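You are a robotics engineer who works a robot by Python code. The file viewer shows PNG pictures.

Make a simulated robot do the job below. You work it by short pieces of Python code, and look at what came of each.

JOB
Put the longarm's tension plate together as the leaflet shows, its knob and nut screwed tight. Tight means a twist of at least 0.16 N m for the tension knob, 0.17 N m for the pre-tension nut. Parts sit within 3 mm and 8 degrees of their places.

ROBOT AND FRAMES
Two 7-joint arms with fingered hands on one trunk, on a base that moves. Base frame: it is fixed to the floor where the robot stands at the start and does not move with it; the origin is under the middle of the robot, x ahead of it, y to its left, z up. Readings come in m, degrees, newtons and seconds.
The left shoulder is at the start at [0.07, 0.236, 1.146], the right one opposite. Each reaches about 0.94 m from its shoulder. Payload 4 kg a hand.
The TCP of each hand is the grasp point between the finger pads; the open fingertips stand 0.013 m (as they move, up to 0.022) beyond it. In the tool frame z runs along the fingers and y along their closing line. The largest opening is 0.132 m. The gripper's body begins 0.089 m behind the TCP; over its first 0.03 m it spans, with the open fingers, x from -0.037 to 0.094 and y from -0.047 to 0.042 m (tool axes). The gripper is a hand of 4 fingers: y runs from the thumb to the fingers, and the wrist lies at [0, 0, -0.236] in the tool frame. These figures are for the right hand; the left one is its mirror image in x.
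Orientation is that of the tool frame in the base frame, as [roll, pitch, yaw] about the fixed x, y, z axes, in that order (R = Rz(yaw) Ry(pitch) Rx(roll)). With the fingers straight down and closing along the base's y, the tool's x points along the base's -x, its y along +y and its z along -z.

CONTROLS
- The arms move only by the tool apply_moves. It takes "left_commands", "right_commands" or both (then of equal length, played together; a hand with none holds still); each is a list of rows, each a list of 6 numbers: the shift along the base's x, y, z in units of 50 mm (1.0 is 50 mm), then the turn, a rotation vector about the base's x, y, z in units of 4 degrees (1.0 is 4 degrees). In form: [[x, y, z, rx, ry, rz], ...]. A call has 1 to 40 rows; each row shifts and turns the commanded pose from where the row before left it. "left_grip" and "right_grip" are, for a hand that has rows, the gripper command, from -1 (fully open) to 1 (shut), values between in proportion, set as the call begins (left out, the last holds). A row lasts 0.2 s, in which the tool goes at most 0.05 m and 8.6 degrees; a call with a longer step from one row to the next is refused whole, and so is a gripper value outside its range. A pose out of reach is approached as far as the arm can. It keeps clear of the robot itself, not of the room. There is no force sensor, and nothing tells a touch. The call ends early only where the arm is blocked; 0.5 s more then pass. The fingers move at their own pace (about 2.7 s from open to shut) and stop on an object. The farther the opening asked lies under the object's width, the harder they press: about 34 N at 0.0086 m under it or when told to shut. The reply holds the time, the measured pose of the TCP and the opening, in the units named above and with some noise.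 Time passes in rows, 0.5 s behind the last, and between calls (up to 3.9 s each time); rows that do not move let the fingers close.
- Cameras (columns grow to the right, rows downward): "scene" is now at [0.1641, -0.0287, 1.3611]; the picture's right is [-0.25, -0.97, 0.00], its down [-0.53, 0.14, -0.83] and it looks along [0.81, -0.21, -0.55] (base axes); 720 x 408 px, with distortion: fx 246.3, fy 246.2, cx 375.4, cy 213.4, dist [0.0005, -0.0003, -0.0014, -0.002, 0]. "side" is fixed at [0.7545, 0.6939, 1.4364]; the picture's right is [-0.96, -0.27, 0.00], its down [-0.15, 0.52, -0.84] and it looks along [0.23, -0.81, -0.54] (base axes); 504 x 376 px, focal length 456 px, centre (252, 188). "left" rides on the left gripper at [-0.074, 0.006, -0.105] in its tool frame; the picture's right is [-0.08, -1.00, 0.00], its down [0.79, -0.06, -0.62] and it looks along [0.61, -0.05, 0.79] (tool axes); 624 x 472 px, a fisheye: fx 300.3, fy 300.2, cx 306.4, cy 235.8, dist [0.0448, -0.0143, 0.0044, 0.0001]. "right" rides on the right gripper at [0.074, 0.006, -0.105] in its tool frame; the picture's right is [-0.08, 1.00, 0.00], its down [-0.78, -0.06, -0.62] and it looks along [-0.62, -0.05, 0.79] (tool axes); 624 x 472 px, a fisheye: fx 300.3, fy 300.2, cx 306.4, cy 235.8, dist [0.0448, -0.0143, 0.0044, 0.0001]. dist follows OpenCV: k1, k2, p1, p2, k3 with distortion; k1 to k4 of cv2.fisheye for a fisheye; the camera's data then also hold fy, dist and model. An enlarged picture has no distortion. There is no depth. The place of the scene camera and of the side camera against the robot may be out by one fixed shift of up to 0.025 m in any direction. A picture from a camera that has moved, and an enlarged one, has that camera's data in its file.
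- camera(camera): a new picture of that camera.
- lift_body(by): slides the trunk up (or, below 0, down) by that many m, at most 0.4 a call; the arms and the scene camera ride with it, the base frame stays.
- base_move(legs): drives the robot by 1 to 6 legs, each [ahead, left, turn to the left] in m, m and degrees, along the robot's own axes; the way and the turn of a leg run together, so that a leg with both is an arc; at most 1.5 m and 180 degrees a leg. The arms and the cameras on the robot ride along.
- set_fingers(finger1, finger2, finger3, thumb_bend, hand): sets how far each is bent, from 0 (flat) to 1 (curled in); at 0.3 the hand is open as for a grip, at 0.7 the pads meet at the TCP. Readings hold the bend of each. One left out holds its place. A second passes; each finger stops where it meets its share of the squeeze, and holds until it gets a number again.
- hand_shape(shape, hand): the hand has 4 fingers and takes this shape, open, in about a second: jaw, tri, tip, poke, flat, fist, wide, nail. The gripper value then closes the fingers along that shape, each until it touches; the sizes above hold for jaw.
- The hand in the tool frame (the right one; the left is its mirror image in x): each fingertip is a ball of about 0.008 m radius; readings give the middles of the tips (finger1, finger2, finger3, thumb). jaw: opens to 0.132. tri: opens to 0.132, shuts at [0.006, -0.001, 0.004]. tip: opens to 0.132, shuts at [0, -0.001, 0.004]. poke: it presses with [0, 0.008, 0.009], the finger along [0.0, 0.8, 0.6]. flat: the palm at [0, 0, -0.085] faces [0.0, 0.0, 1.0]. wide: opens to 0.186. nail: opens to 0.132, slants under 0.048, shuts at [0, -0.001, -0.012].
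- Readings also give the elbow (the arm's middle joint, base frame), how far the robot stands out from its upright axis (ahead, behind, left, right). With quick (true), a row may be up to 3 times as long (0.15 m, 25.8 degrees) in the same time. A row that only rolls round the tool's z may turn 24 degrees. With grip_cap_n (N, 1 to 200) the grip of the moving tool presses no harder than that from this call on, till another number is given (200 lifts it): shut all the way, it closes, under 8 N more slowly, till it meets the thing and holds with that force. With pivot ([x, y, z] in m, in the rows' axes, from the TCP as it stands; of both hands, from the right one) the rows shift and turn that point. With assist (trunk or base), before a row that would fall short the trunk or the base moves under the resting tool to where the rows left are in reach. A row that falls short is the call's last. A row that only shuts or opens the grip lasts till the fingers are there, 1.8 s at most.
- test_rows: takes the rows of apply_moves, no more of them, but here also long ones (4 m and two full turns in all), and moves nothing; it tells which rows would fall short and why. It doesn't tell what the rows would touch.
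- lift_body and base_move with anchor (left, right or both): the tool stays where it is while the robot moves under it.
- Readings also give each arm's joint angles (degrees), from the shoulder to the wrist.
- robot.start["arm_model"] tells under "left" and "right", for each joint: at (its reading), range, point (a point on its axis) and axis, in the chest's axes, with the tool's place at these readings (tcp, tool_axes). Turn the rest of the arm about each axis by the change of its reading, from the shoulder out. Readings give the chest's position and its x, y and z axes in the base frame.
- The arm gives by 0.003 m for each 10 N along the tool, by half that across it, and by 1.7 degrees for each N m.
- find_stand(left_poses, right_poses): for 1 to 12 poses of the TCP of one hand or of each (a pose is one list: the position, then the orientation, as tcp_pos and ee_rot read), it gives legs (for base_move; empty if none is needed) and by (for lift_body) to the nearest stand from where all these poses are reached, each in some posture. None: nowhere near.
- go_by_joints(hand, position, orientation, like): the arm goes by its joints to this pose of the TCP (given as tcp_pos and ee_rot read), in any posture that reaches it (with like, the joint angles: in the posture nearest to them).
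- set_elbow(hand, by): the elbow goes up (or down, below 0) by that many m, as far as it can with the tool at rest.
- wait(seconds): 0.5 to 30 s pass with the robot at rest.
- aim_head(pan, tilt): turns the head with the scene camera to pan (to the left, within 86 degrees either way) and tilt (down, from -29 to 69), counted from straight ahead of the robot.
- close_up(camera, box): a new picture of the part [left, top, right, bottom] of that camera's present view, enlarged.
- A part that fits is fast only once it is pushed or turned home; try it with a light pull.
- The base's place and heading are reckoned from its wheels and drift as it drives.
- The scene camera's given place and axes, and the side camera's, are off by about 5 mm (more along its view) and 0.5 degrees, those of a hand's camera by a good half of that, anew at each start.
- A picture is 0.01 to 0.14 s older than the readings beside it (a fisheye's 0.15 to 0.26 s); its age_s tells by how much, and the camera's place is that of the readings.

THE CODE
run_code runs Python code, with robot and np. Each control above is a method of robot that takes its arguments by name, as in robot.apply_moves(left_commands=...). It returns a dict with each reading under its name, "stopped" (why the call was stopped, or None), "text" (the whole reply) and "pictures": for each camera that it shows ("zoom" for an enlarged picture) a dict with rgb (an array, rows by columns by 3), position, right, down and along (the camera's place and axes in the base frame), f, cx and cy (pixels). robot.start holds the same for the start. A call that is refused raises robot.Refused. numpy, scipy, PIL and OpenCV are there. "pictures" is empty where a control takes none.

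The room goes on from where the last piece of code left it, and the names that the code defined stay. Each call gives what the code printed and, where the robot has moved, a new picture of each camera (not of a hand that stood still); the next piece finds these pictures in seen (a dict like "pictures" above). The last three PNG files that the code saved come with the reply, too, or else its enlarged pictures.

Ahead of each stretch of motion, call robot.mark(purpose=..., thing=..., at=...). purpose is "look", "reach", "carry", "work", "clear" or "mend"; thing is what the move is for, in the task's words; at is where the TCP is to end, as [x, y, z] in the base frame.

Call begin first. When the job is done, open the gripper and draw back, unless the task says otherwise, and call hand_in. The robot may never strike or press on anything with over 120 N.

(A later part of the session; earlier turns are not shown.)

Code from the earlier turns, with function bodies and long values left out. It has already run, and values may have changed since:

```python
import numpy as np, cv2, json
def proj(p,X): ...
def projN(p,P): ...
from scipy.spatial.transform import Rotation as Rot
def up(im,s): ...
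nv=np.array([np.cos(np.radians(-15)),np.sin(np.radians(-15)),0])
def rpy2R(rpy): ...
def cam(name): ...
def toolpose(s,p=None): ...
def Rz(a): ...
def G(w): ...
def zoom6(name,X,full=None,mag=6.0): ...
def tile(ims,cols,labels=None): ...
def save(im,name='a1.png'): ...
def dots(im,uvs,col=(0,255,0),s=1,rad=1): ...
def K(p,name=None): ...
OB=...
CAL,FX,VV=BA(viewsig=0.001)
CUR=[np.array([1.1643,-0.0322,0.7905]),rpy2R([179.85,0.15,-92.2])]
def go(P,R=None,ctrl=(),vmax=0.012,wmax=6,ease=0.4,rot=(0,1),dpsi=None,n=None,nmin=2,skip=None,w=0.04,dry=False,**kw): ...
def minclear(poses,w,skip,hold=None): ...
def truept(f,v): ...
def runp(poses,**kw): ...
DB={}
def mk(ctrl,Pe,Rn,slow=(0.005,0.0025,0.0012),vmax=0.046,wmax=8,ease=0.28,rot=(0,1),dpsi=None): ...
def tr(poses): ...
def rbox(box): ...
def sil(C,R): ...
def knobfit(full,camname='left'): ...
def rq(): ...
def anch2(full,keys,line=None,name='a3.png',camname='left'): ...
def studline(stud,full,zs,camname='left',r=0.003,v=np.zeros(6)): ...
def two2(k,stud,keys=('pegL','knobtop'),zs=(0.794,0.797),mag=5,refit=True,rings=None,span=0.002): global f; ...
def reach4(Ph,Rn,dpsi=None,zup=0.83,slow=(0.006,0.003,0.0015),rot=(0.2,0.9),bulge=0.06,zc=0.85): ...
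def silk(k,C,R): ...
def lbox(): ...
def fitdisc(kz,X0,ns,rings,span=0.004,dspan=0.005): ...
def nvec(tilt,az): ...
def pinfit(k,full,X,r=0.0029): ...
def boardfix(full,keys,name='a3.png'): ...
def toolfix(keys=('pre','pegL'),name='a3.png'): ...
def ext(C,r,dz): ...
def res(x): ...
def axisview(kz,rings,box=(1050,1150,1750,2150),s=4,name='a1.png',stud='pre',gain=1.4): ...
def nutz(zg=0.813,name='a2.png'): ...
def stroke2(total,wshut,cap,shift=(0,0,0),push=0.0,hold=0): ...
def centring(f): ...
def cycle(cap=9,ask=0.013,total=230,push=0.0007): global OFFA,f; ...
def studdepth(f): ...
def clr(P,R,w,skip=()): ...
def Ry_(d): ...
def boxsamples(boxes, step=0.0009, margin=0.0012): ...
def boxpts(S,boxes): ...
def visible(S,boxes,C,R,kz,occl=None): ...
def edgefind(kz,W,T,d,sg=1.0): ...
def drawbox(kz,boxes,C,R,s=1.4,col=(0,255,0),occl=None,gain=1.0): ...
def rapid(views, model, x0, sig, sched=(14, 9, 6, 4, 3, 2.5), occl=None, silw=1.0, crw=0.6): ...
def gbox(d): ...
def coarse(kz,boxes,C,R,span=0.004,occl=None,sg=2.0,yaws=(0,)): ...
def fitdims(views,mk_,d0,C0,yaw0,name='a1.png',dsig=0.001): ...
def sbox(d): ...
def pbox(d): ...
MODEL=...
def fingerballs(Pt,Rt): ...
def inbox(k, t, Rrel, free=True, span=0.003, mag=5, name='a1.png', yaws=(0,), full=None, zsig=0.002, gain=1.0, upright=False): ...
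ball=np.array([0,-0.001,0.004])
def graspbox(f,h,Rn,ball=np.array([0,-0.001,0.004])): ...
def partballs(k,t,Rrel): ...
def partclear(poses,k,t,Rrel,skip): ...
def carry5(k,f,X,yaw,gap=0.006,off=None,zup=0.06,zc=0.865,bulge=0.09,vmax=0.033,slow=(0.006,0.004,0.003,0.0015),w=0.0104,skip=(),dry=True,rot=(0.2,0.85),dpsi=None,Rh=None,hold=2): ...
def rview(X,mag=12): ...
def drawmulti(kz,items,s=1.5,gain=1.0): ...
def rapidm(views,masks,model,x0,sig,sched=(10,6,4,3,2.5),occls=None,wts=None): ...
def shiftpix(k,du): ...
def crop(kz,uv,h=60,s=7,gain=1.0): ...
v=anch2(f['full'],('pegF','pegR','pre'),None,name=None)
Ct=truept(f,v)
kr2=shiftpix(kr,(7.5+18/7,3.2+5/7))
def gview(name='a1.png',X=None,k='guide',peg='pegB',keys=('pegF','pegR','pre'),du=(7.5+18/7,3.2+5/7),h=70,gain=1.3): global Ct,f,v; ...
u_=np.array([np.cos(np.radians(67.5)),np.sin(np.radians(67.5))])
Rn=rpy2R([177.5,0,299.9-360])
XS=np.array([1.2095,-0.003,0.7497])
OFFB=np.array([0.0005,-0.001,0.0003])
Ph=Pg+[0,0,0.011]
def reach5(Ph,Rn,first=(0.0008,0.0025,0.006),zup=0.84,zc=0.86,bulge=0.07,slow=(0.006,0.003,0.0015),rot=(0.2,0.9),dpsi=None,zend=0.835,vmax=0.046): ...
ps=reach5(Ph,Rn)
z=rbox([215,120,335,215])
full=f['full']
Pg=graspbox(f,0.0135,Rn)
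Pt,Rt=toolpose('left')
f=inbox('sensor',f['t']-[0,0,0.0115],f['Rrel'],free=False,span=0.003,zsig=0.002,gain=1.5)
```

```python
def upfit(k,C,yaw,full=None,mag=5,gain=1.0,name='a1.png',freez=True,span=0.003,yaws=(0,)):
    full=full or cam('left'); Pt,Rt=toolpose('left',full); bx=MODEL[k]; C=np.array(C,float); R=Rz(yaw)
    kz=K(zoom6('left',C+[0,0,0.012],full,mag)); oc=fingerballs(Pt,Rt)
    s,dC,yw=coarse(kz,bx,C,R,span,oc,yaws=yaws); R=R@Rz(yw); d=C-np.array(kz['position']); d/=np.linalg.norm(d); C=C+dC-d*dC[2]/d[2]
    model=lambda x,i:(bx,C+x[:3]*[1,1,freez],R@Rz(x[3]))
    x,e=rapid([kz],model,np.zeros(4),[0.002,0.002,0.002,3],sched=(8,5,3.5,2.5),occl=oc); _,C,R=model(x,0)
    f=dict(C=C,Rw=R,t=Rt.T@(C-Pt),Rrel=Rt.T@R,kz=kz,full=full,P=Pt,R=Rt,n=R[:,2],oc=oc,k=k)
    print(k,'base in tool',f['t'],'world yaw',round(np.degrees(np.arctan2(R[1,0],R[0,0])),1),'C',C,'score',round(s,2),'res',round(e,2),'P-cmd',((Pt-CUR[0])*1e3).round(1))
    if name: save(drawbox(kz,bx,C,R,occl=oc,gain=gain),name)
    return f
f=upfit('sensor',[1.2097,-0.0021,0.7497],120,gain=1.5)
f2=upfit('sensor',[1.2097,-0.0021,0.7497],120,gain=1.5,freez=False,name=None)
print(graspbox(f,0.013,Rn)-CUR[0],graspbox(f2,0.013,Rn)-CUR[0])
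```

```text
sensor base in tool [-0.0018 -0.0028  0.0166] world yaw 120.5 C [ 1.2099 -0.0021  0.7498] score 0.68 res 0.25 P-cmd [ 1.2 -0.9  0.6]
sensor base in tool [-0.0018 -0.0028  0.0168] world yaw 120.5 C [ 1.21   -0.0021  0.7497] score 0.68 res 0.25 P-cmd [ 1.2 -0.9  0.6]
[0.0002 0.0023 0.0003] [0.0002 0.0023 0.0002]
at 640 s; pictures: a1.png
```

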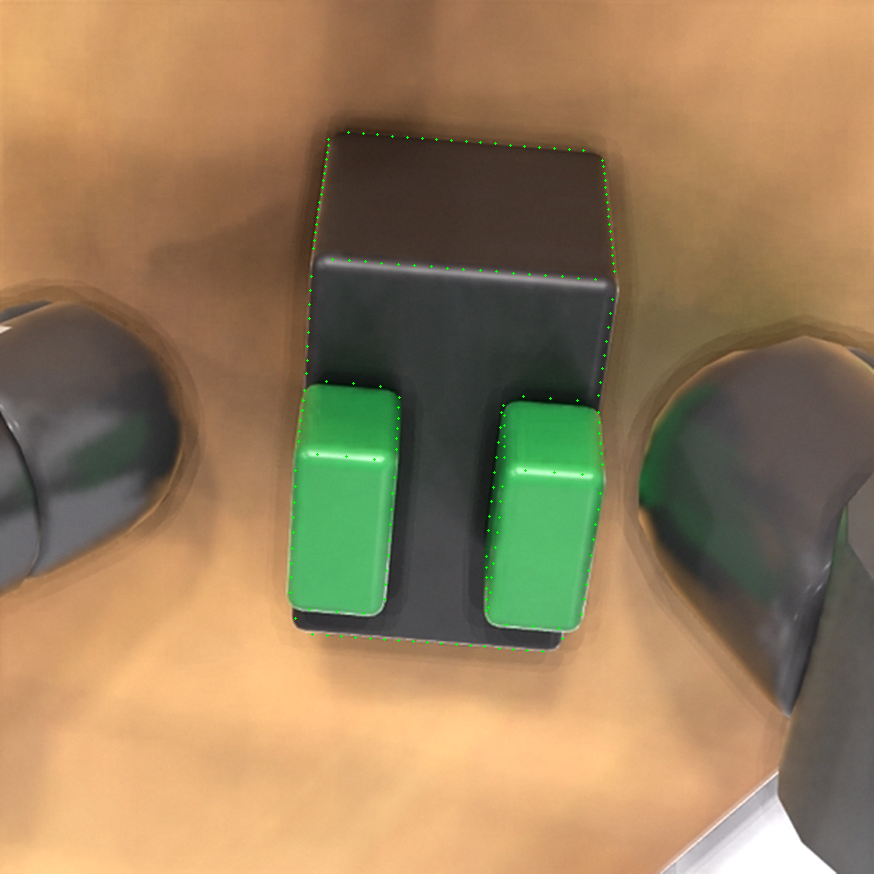

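```python
P0=CUR[0].copy(); P1=P0+[0.0002,0.0021,0.0002]
robot.mark(purpose='carry',thing='thread sensor to its peg',at=[0.8445,-0.5235,0.778])
poses=[(P0,Rn),(P0+(P1-P0)*0.8,Rn)]+[(P1,Rn)]*6+[(P1+[0,0,d],Rn) for d in (0.001,0.0035,0.007)]
r=runp(poses,grip=G(0.006),cap=7.5)
f=inbox('sensor',[0,-0.0005,0.0168],f['Rrel'],gain=1.5)
```

```text
rows 10 t 642.8 stopped None P [ 1.2094 -0.0034  0.7742] err mm [ 1.38 -1.64  0.95] rpy [177.86   0.08 -60.28] w 0.0125 tips [-0.0001, 0.0148, 0.005] [-0.0007, -0.0162, 0.0035] q [99.2, 41.8, -129.9, 50.8, -68.4, 27.8, -34.6]
sensor base in tool [-0.0007 -0.001   0.0162] yaw in tool 179.8 world yaw 119.9 n [-0.1 -0.6] C [ 1.2094 -0.0026  0.7579] score 0.71 res 0.28
at 643 s; pictures: scene, left, side, a1.png
```

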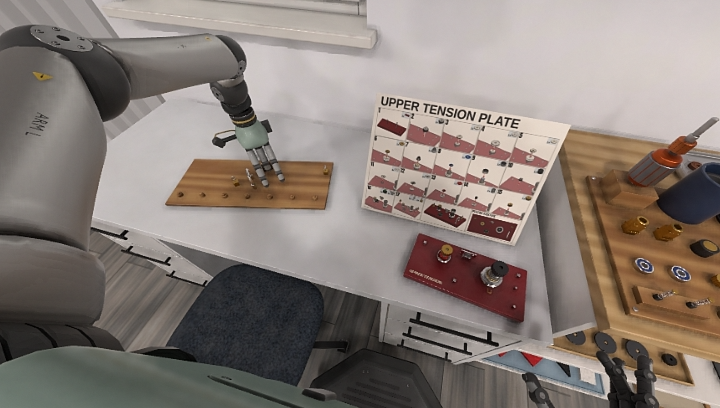

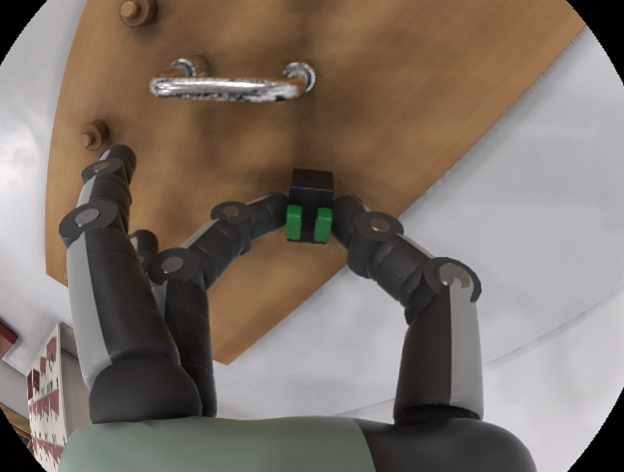

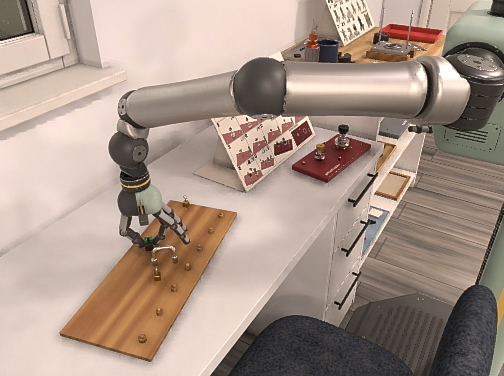

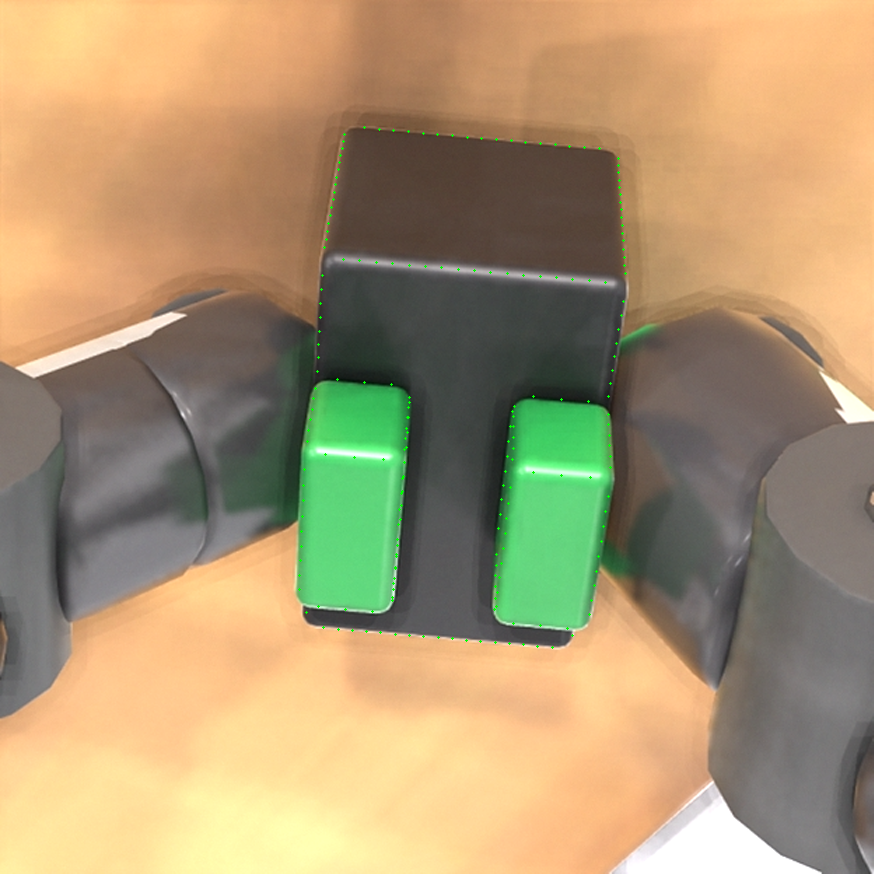

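```python
OB.pop('sensor',None)
Rh=rpy2R([177.5,0,-112.4]); OFFG=np.array([0.0008,-0.0019,0.001])
ps=carry5('sensor',f,FX['pegF'],67.5,skip=('pegF',),Rh=Rh,off=OFFG,w=0.014,gap=0.005,vmax=0.038,zc=0.862)
Pe=ps[-1][0]
print(clr(Pe+[0,0,-0.013],Rh,0.014,('pegF','plate')),clr(Pe+[0,0,-0.013],Rh,0.028,('pegF','plate')),clr(Pe+[0,0,-0.013],Rh,0.014,('pegF',)))
c=minclear(ps[2:],0.014,('pegF',)); pc=partclear(ps[2:],'sensor',f['t'],f['Rrel'],('pegF',))
if c[0]>0.003 and pc[0]>0.003:
    r=runp(ps,grip=1.0,cap=22,hold=3)
    f=inbox('sensor',f['t'],f['Rrel'],gain=1.5)
    save(up(f['full']['rgb'],1.6),'a2.png')
```

```text
28 (0.0132, 'plate') part (0.0109, 'plate') leaflet 0.105 every row is in reach rpy [ 177.5    0.  -112.4] Pe [ 0.844  -0.5233  0.7897]
((0.0131, 'pre'), np.float64(0.107)) ((0.0126, 'pre'), np.float64(0.107)) ((0.0002, 'plate'), np.float64(0.107))
rows 30 t 649.5 stopped None P [ 0.845  -0.5244  0.7906] err mm [ 1.03 -1.07  0.86] rpy [ 177.66   -0.21 -112.45] w 0.0126 tips [-0.0006, 0.0136, 0.0048] [-0.0003, -0.015, 0.0026] q [102.1, -6.0, -110.0, 99.3, -66.6, 10.6, 6.9]
sensor base in tool [-0.0008 -0.0006  0.015 ] yaw in tool 179.5 world yaw 68.0 n [-0.5  0.2] C [ 0.8452 -0.5237  0.7756] score 0.67 res 0.19
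at 650 s; pictures: scene, right, left, side, a1.png, a2.png
```

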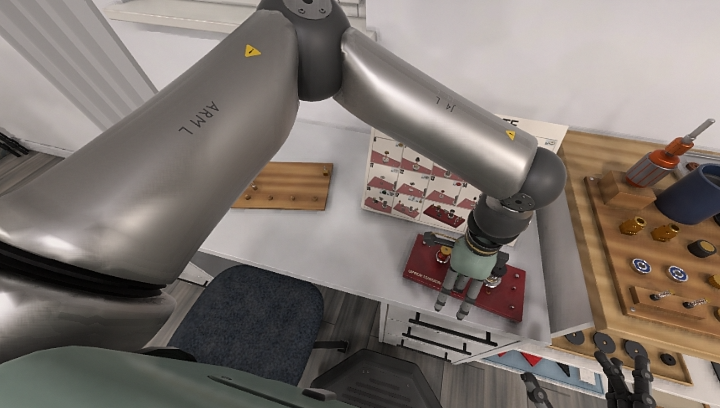

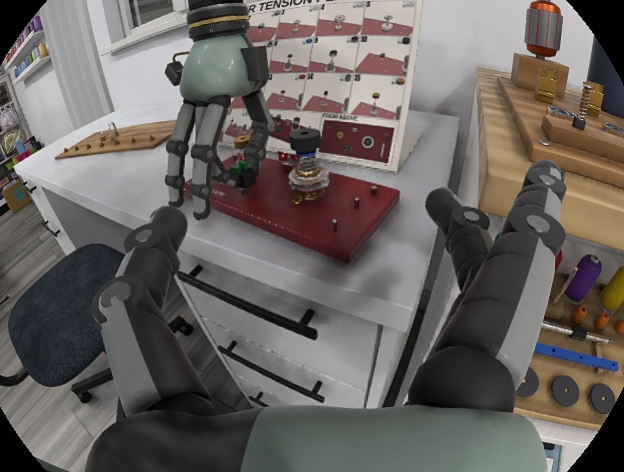

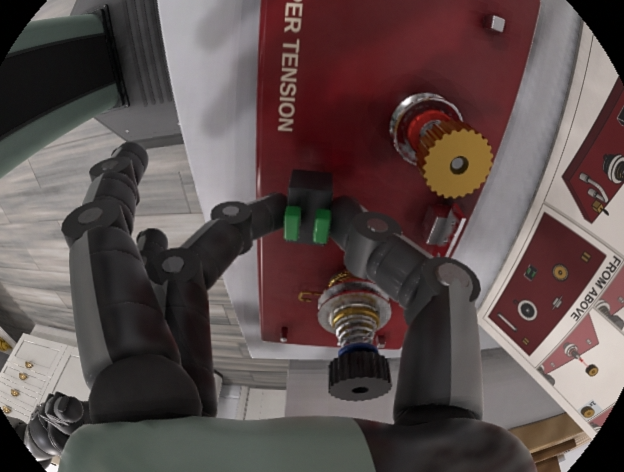

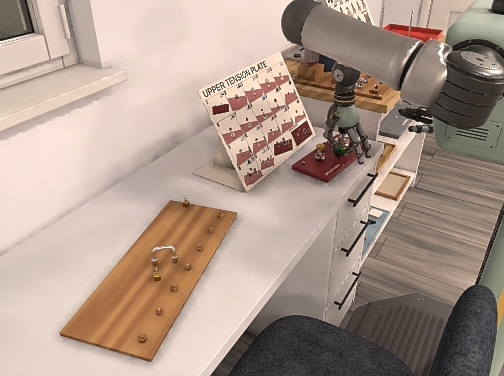

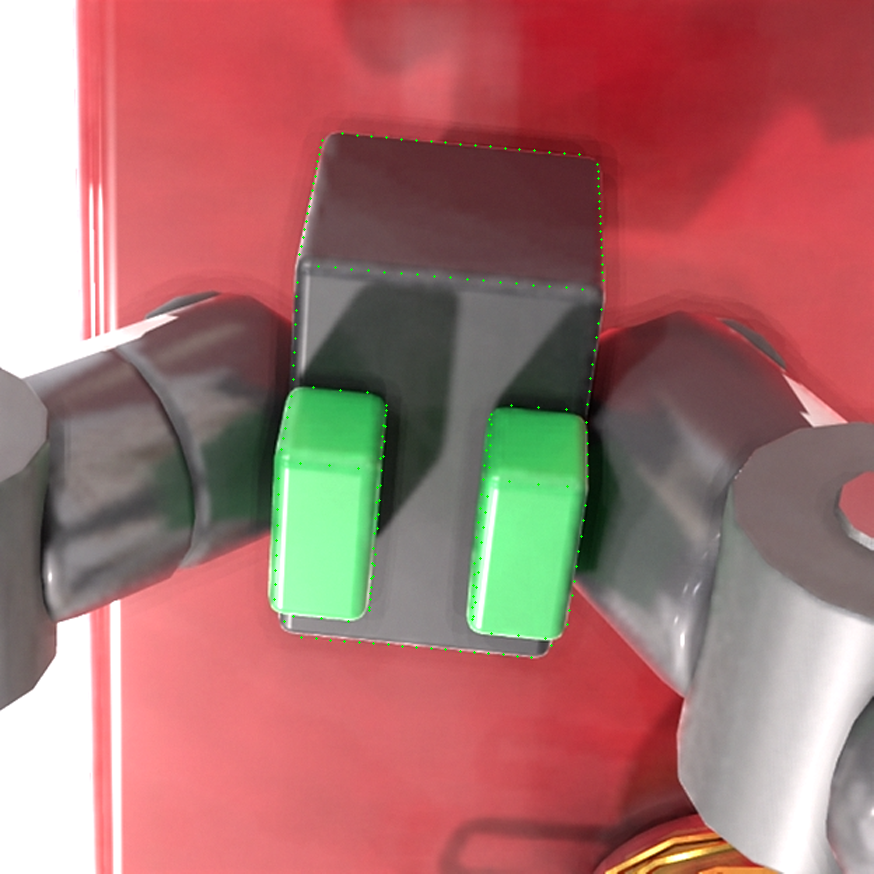

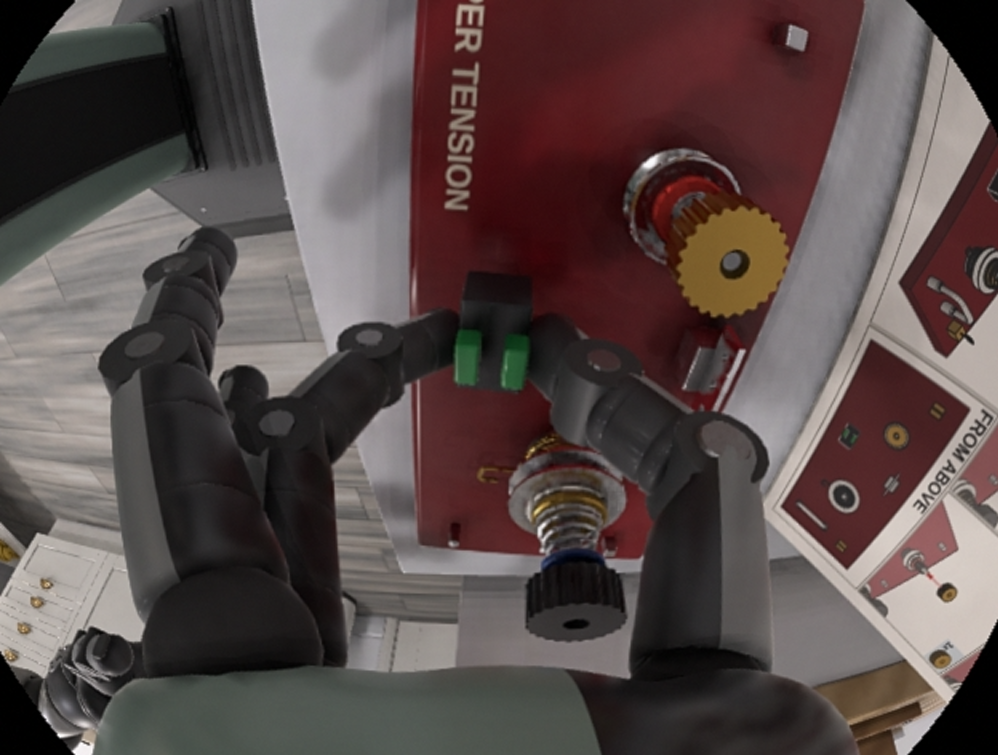

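```python
def drawlines(kz,items,s=7,gain=1.0):
    im=up(np.clip(kz['rgb']*gain,0,255).astype(np.uint8),s)
    for bx,C,R,col in items:
        S=boxsamples(bx); vis,_=visible(S,bx,C,R,kz,None); uv,_=projN(kz,C+boxpts(S,bx)[vis]@R.T); dots(im,[tuple(x) for x in uv],s=s,col=col,rad=2)
    return im
def pview(k,peg,keys,du=(0,0),h=90,gain=1.5,dz=0.006,pyaw=67.5,name='a1.png',aname=None,refit=True):
    global f,v,Ct,kr2
    if refit: f=inbox(k,f['t'],f['Rrel'],name=None)
    v=anch2(f['full'],keys,None,name=aname)
    Ct=truept(f,v); Rt_=Rot.from_rotvec(v[3:]).as_matrix()@f['Rw']
    print('d mm (from seat)',((Ct-np.r_[FX[peg][:2],0.7615])*1e3).round(2),'true-cmd',((f['P']+v[:3]-CUR[0])*1e3).round(2))
    kr=rview(FX[peg]+[0,0,0.008],16); kr2=shiftpix(kr,du)
    q=crop(kr2,proj(kr2,FX[peg]+[0,0,dz]),h); print('px/mm',round(kr['f']*490/h/np.linalg.norm(FX[peg]-kr['position'])/1e3,1))
    save(drawlines(q,[(MODEL['peg'],np.r_[FX[peg][:2],0.7615],Rz(pyaw),(0,255,255)),(MODEL[k],Ct,Rt_,(255,255,0))],s=490/h,gain=gain),name)
pview('sensor','pegF',('pegL','pre','knobtop'),h=120,aname='a2.png',refit=False,gain=2)
```

```text
anchor [-0.91 -2.2  -0.54] [-0.02  0.02  0.04] res [0.2 1.2 1.1]
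d mm (from seat) [-0.95 -1.26 13.62] true-cmd [ 0.12 -3.27  0.32]
px/mm 26.3
at 650 s; pictures: a2.png, a1.png
```

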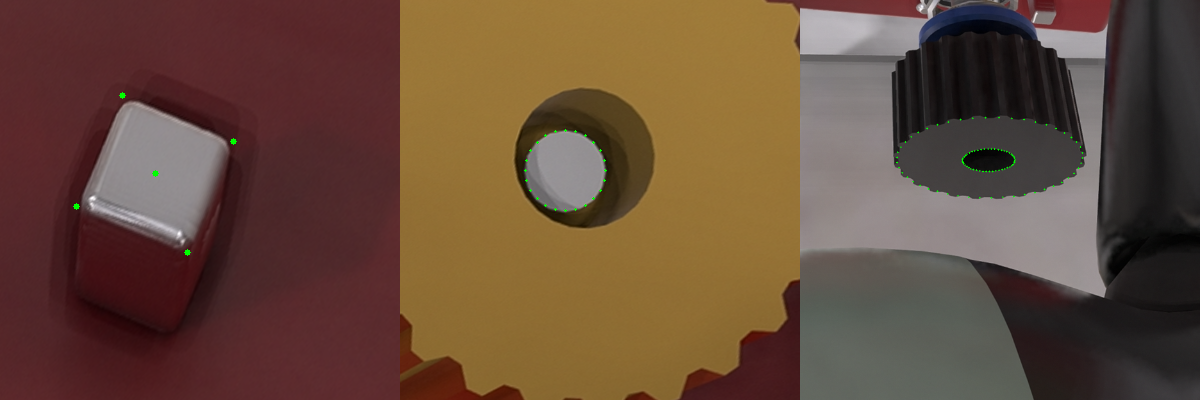

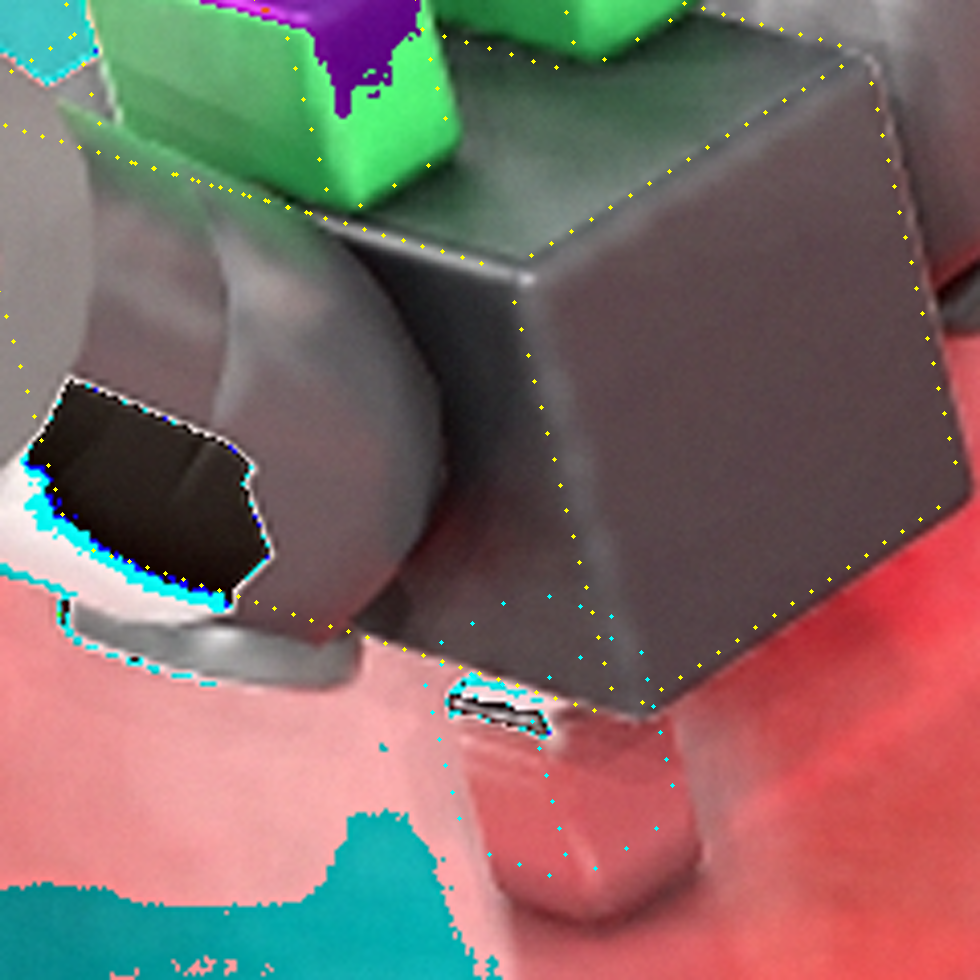

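```python
r=go(CUR[0]+[0.0003,0.0001,-0.0035],Rz(-0.3)@CUR[1],vmax=0.002,hold=1)
pview('sensor','pegF',('pegL','pre','knobtop'),h=120,gain=1.6,du=(23/4.08,22/4.08))
```

```text
rows 5 t 650.6 stopped None P [ 0.8453 -0.5258  0.7861] err mm [ 1.07 -2.56 -0.11] rpy [ 177.66   -0.22 -112.32] w 0.0126 tips [-0.0006, 0.0136, 0.0048] [-0.0003, -0.015, 0.0026] q [101.8, -6.0, -110.3, 99.1, -66.4, 10.4, 6.8]
sensor base in tool [-0.0009 -0.0007  0.0148] yaw in tool 179.3 world yaw 68.4 n [-0.8  0.5] C [ 0.8457 -0.5251  0.7713] score 0.68 res 0.23
anchor [-0.55  0.13  0.72] [-0.02  0.01  0.01] res [0.4 1.1 0.7]
d mm (from seat) [-0.11 -0.28 10.59] true-cmd [ 0.52 -2.43  0.61]
px/mm 26.3
at 651 s; pictures: scene, left, side, a1.png
```

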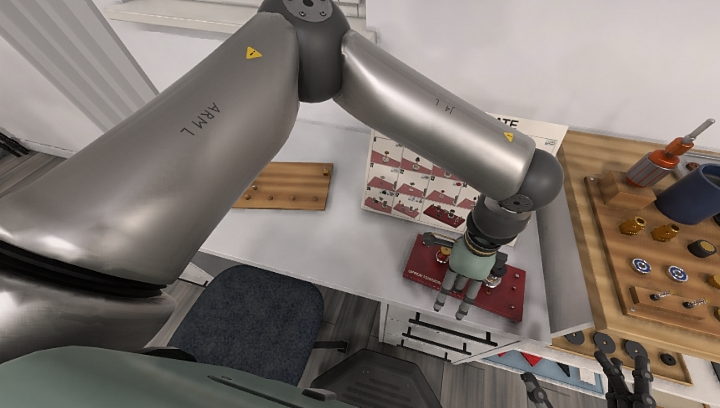

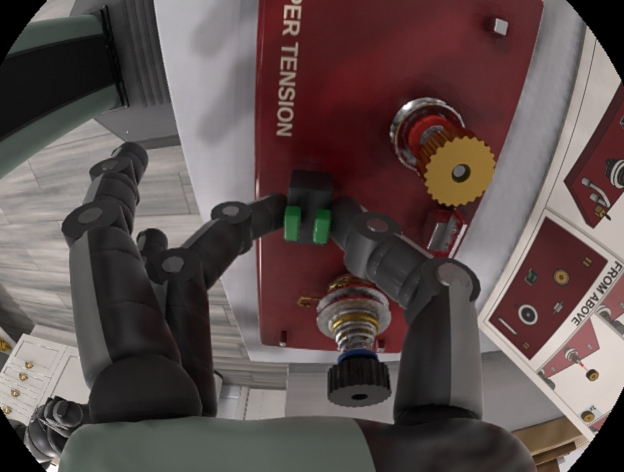

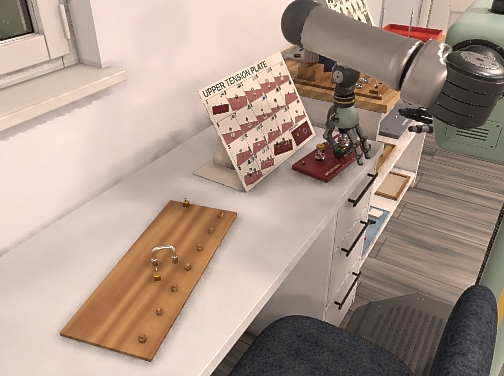

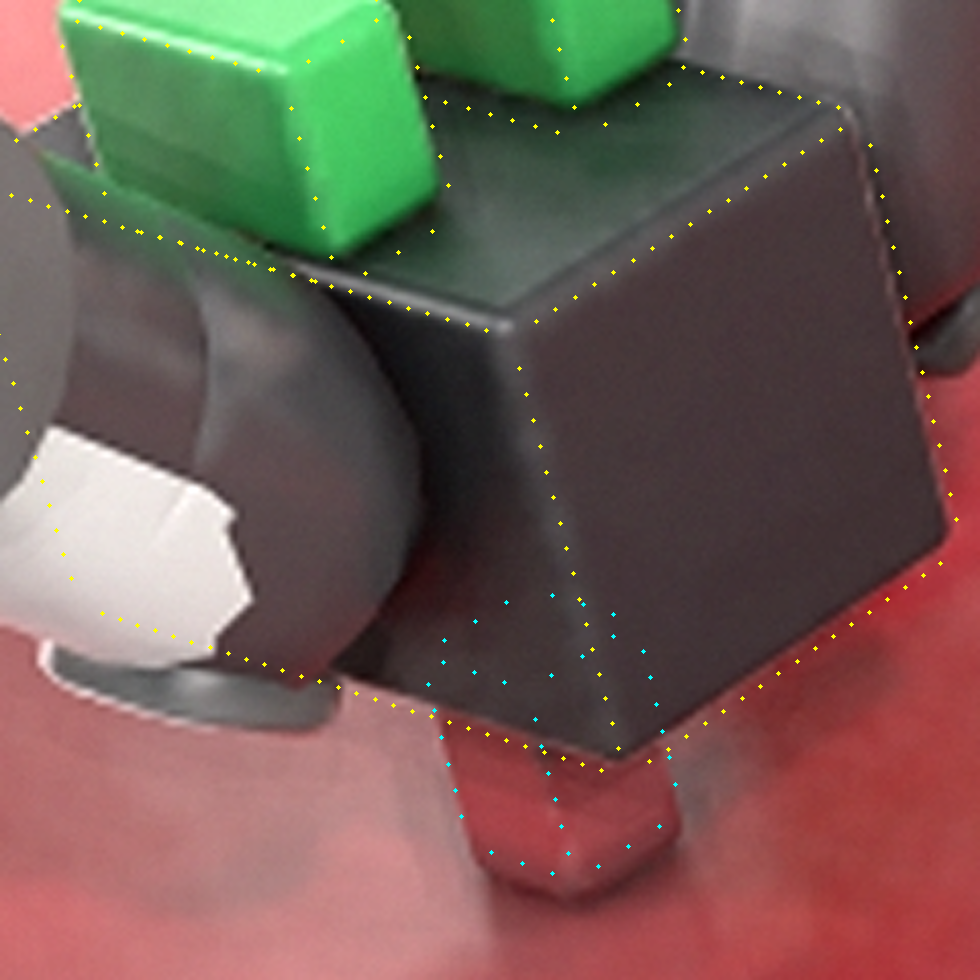

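```python
P0,R0=CUR[0].copy(),CUR[1].copy(); poses=[(P0,R0)]
for s,d in ((0.5,0.001),(1,0.0027),(1,0.0048),(1,0.0072),(1,0.0097),(1,0.012),(1,0.014),(1,0.0153),(1,0.016)):
    poses.append((P0+np.array([-0.0001,-0.0002,0])*s-[0,0,d],Rz(-0.3*s)@R0))
robot.mark(purpose='work',thing='press the thread sensor home on its peg',at=[float(x) for x in poses[-1][0]])
r=runp(poses,hold=1,cap=28)
pview('sensor','pegF',('pegL','pre','knobtop'),h=120,gain=1.6,du=(23/4.08,22/4.08))
```

```text
rows 10 t 652.7 stopped None P [ 0.8446 -0.5257  0.7746] err mm [ 0.4  -2.3   4.39] rpy [ 177.62   -0.15 -112.95] w 0.0127 tips [-0.0006, 0.0136, 0.0048] [-0.0001, -0.0143, 0.0033] q [101.4, -6.8, -112.2, 98.3, -64.6, 10.2, 6.1]
sensor base in tool [-0.0014 -0.0002  0.013 ] yaw in tool 179.7 world yaw 67.3 n [-0.5 -0.4] C [ 0.8448 -0.5243  0.7616] score 0.69 res 0.32
anchor [ 0.2   0.17 -0.36] [-0.03  0.03  0.06] res [0.3 1.1 1.4]
d mm (from seat) [-0.27  0.5  -0.21] true-cmd [ 0.6  -2.13  4.02]
px/mm 26.3
at 653 s; pictures: scene, left, side, a1.png
```

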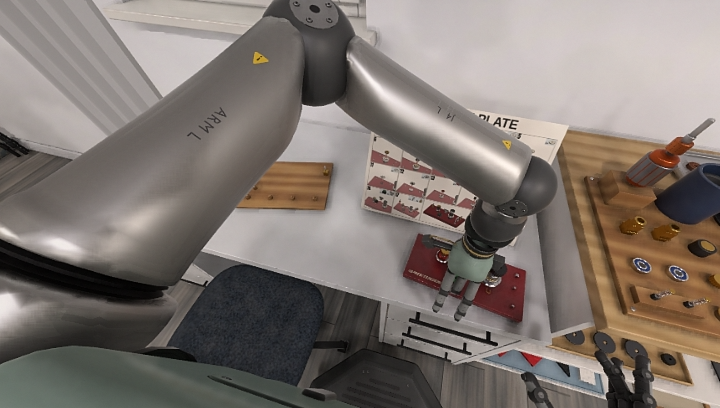

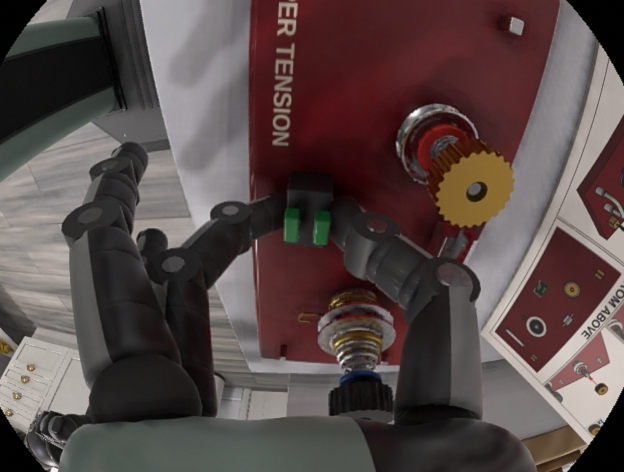

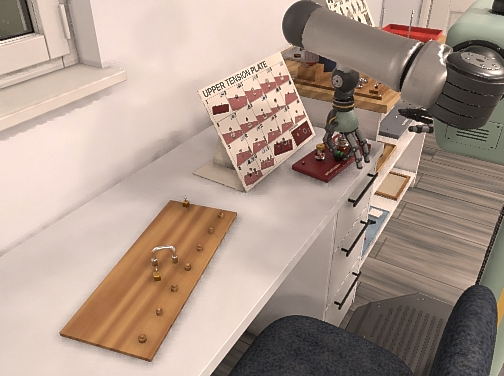

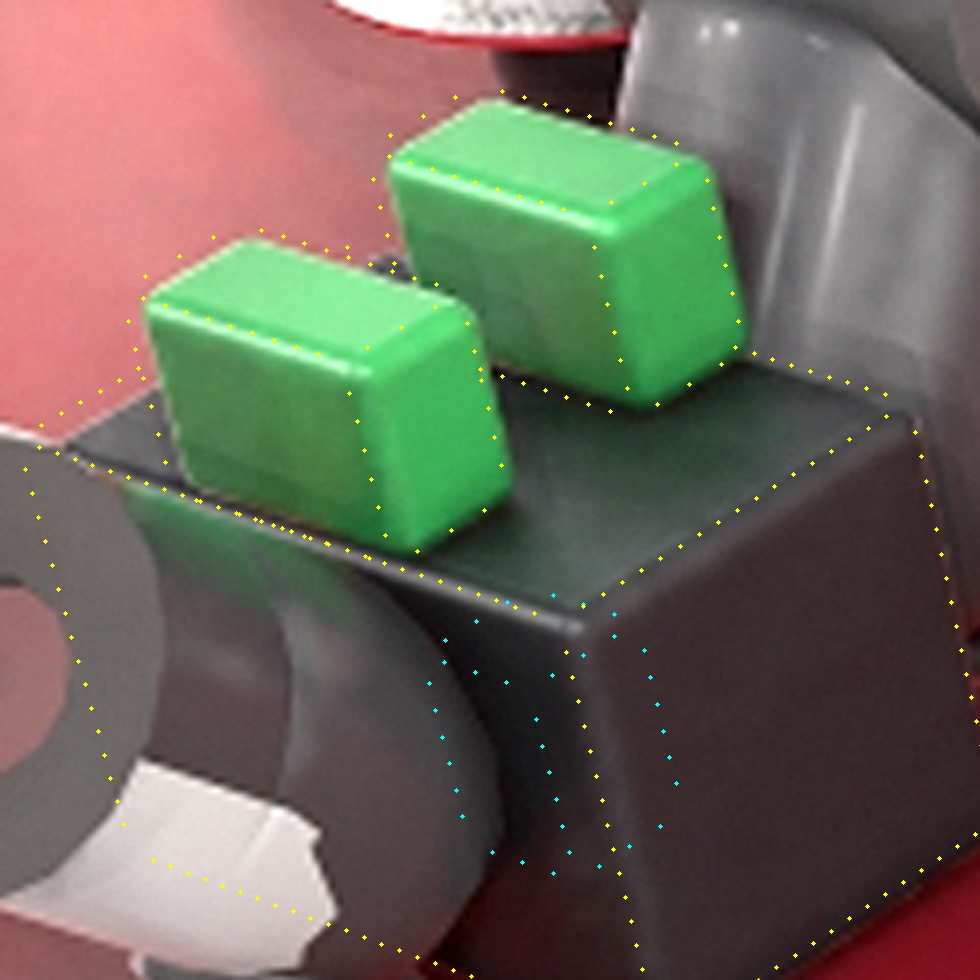

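```python
P0=CUR[0].copy(); R0=CUR[1]
r=runp([(P0,R0),(P0-[0,0,0.001],R0),(P0-[0,0,0.0018],R0)])
P0=CUR[0].copy()
robot.mark(purpose='work',thing='light pull on the thread sensor',at=[float(x) for x in P0+[0,0,0.0105]])
poses=[(P0,R0)]+[(P0+[0,0,d],R0) for d in (0.001,0.0022,0.0034,0.0044,0.005,0.0055,0.0061,0.007,0.0082,0.0095,0.0105)]
r=runp(poses,cap=3,hold=1)
pview('sensor','pegF',('pegL','pre','knobtop'),h=150,gain=1.6,du=(23/4.08,22/4.08))
print(r['left_fingertips'])
```

```text
rows 2 t 653.3 stopped None P [ 0.8447 -0.5258  0.7742] err mm [ 0.55 -2.38  5.72] rpy [ 177.65   -0.17 -112.93] w 0.013 tips [-0.0006, 0.0136, 0.0048] [-0.0001, -0.0143, 0.0033] q [101.3, -6.8, -112.3, 98.1, -64.6, 10.2, 6.1]
rows 12 t 655.7 stopped None P [ 0.846  -0.525   0.7796] err mm [ 1.84 -1.61  0.7 ] rpy [ 177.67   -0.15 -112.82] w 0.0122 tips [-0.0006, 0.0156, 0.0057] [0.0005, -0.0162, 0.0039] q [101.8, -6.5, -111.7, 98.7, -65.0, 10.4, 6.3]
sensor base in tool [-0.0018 -0.0003  0.016 ] yaw in tool 179.8 world yaw 67.3 n [-0.5 -0.9] C [ 0.8463 -0.5233  0.7637] score 0.64 res 0.19
anchor [-1.09 -0.57 -1.89] [-0.02  0.02  0.02] res [0.3 1.1 0.8]
d mm (from seat) [-0.07  0.81  0.32] true-cmd [ 0.75 -2.18 -1.19]
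px/mm 21.1
[[-0.0235, 0.0894, -0.0028], [-0.0006, 0.0156, 0.0057], [0.0223, 0.0901, -0.0029], [0.0005, -0.0162, 0.0039]]
at 656 s; pictures: scene, left, side, a1.png
```

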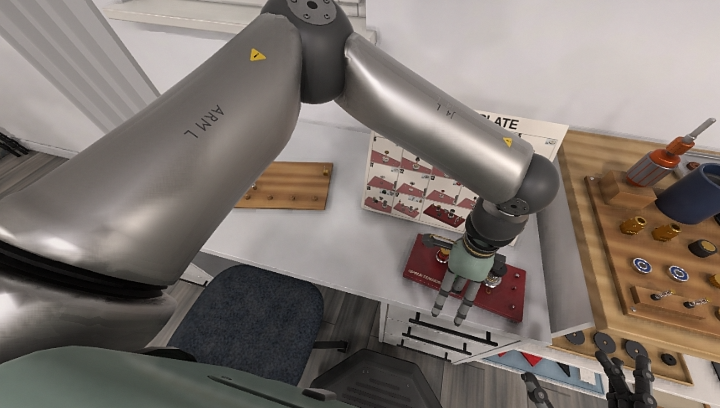

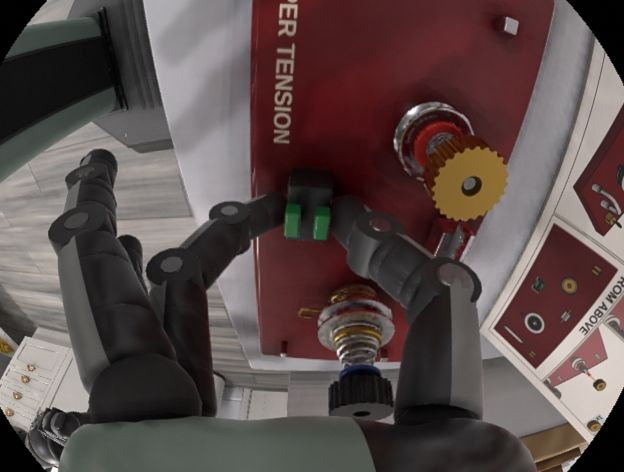

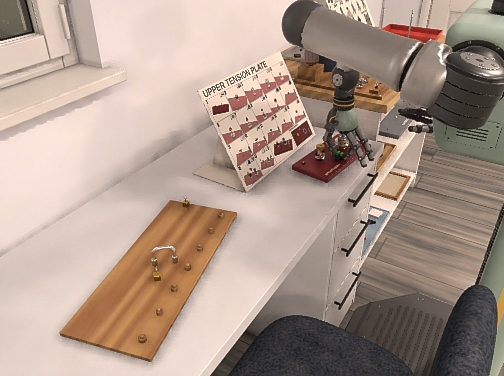

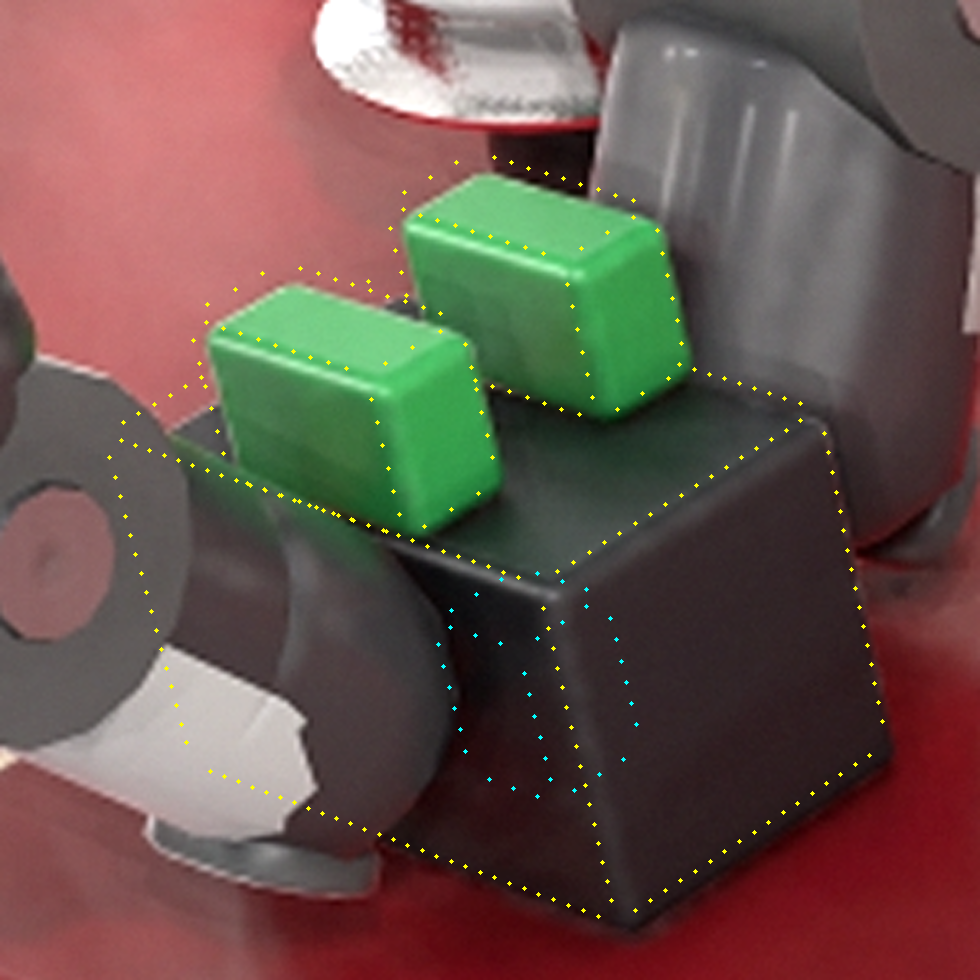

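```python
OB['sensor']=[(*(FX['pegF'][:2]+u_*s),0.011,0.7795) for s in (-0.006,0.006)]+[(*FX['pegF'][:2],0.0105,0.7875)]
OB.pop('pegF',None)
ims=[cv2.resize(DB[k_]['rgb'],(480,480)) for k_ in [('spacerhover','pig2'),('nuthover','pig1'),('domehover','pig1'),('bluehover','pig1')]]
save(tile(ims,2),'a1.png')
for k_ in [('spacerhover','pig2'),('nuthover','pig1'),('domehover','pig1'),('bluehover','pig1')]: print(k_,np.round(DB[k_]['position'],3),np.round(DB[k_]['along'],2),DB[k_]['f'])
ims=[]
for c_ in ('side','scene','right'):
    fr=cam(c_); z=zoom6(c_,np.array([1.1979,-0.1878,0.765]),fr,14); ims.append(cv2.resize(z['rgb'],(480,int(480*z['rgb'].shape[0]/z['rgb'].shape[1])))); print(z['rgb'].shape)
H=max(i.shape[0] for i in ims); save(np.hstack([np.pad(i,((0,H-i.shape[0]),(0,0),(0,0))) for i in ims]),'a2.png')
```

```text
('spacerhover', 'pig2') [ 1.278 -0.06   0.889] [-0.37 -0.49 -0.79] 1366.6
('nuthover', 'pig1') [1.187 0.214 0.865] [-0.11 -0.6  -0.79] 1310.2
('domehover', 'pig1') [1.068 0.228 0.87 ] [ 0.28 -0.55 -0.79] 1260.5
('bluehover', 'pig1') [1.066 0.097 0.872] [ 0.26 -0.56 -0.79] 1040.0
(376, 504, 3)
(411, 720, 3)
(624, 624, 3)
at 656 s; pictures: a1.png, a2.png
```

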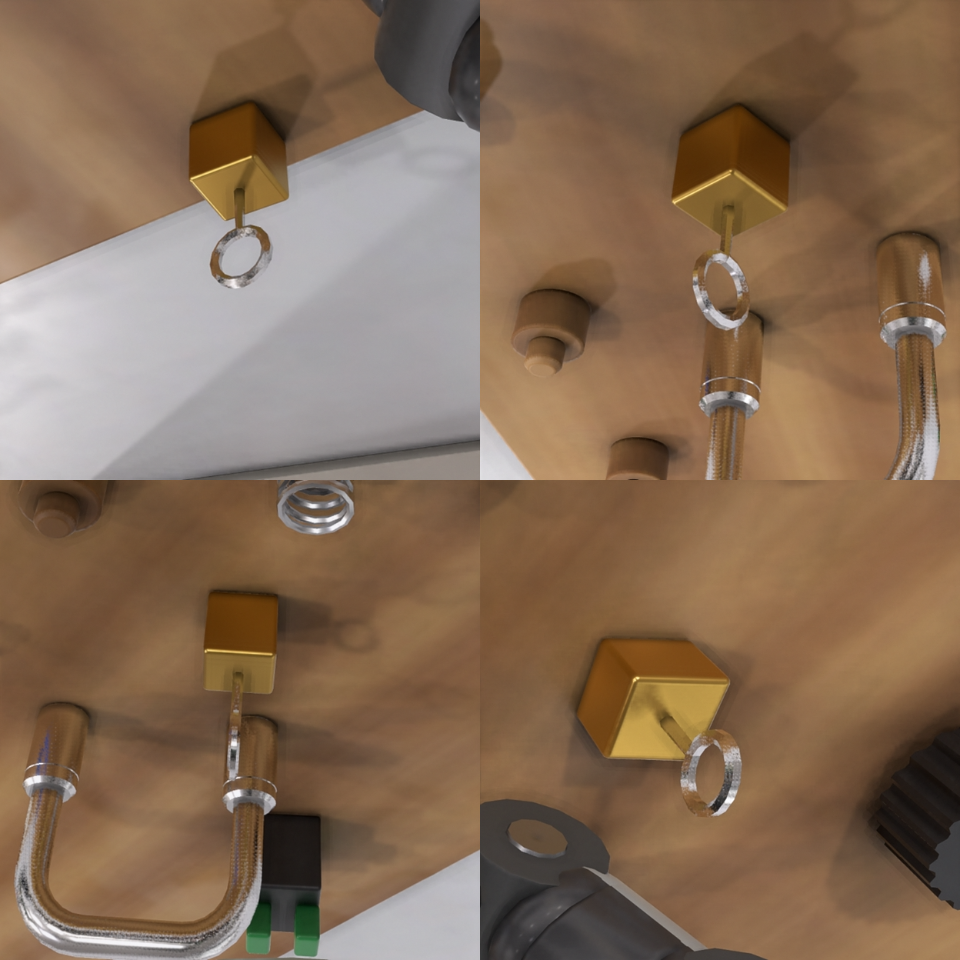

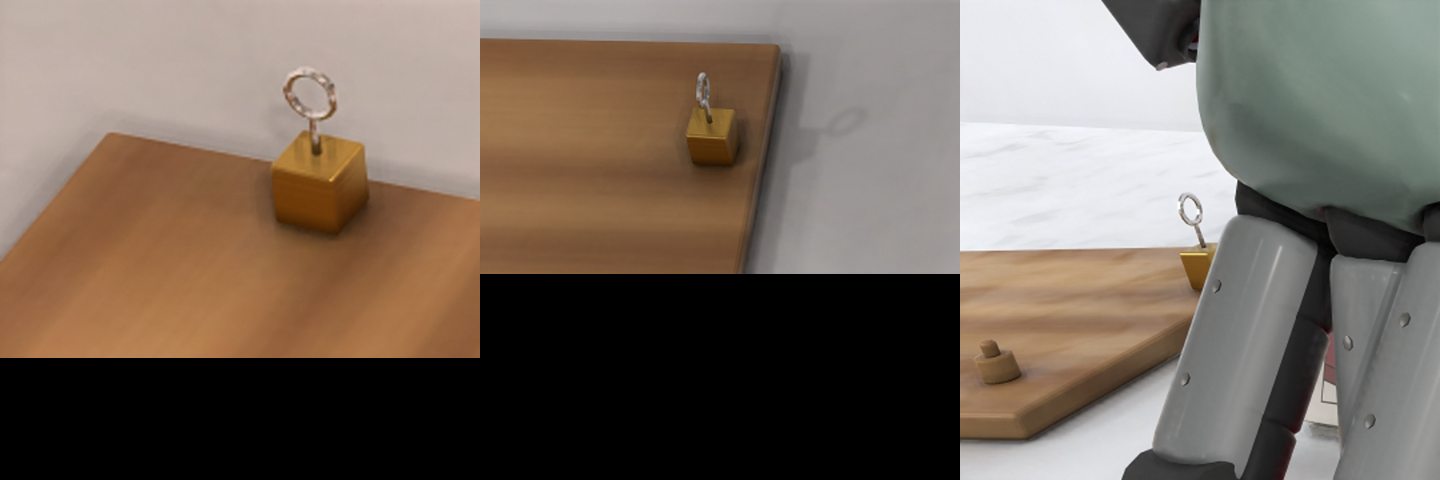

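```python
def fitstored(k,z,C,yaws,span=0.004):
    kz=K(z); bx=MODEL[k]; C=np.array(C,float); R=np.eye(3)
    s,dC,yw=coarse(kz,bx,C,R,span,None,yaws=yaws); R=R@Rz(yw); d=C-np.array(kz['position']); d/=np.linalg.norm(d); C=C+dC-d*dC[2]/d[2]
    model=lambda x,i:(bx,C+np.r_[x[:2],0],R@Rz(x[2]))
    x,e=rapid([kz],model,np.zeros(3),[0.002,0.002,3],sched=(8,5,3.5,2.5)); _,C,R=model(x,0)
    yaw=np.degrees(np.arctan2(R[1,0],R[0,0])); print(C,round(yaw,1),round(s,2),round(e,2)); return kz,C,yaw
def ringpts(C,R,zc=0.0285,r=0.0058): 
    a=np.linspace(0,2*np.pi,36); return C+np.c_[np.zeros(36),r*np.cos(a),zc+r*np.sin(a)]@R.T
ims=[]
for key,C0,yy,base in [(('spacerhover','pig2'),[1.1979,-0.1878,0.7497],range(-44,46,4),90),(('nuthover','pig1'),[1.1497,0.0789,0.7497],range(20,42,4),0)]:
    kz,C,yaw=fitstored('pig',DB[key],C0,yy); R=Rz(yaw+base)
    im=drawbox(kz,MODEL['pig'],C,R,s=1.2); dots(im,[tuple(x) for x in projN(kz,ringpts(C,R))[0]],s=1.2,col=(255,0,0),rad=1); ims.append(im)
    FX[key[1]]=C; print(key,'ring plane',yaw+base+90)
save(np.hstack(ims),'a1.png')
```

```text
[ 1.1961 -0.1902  0.7497] -6.3 0.72 0.16
('spacerhover', 'pig2') ring plane 173.68796953155595
[1.1457 0.0727 0.7497] 27.6 0.69 0.2
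('nuthover', 'pig1') ring plane 117.64819032754843
at 656 s; pictures: a1.png
```

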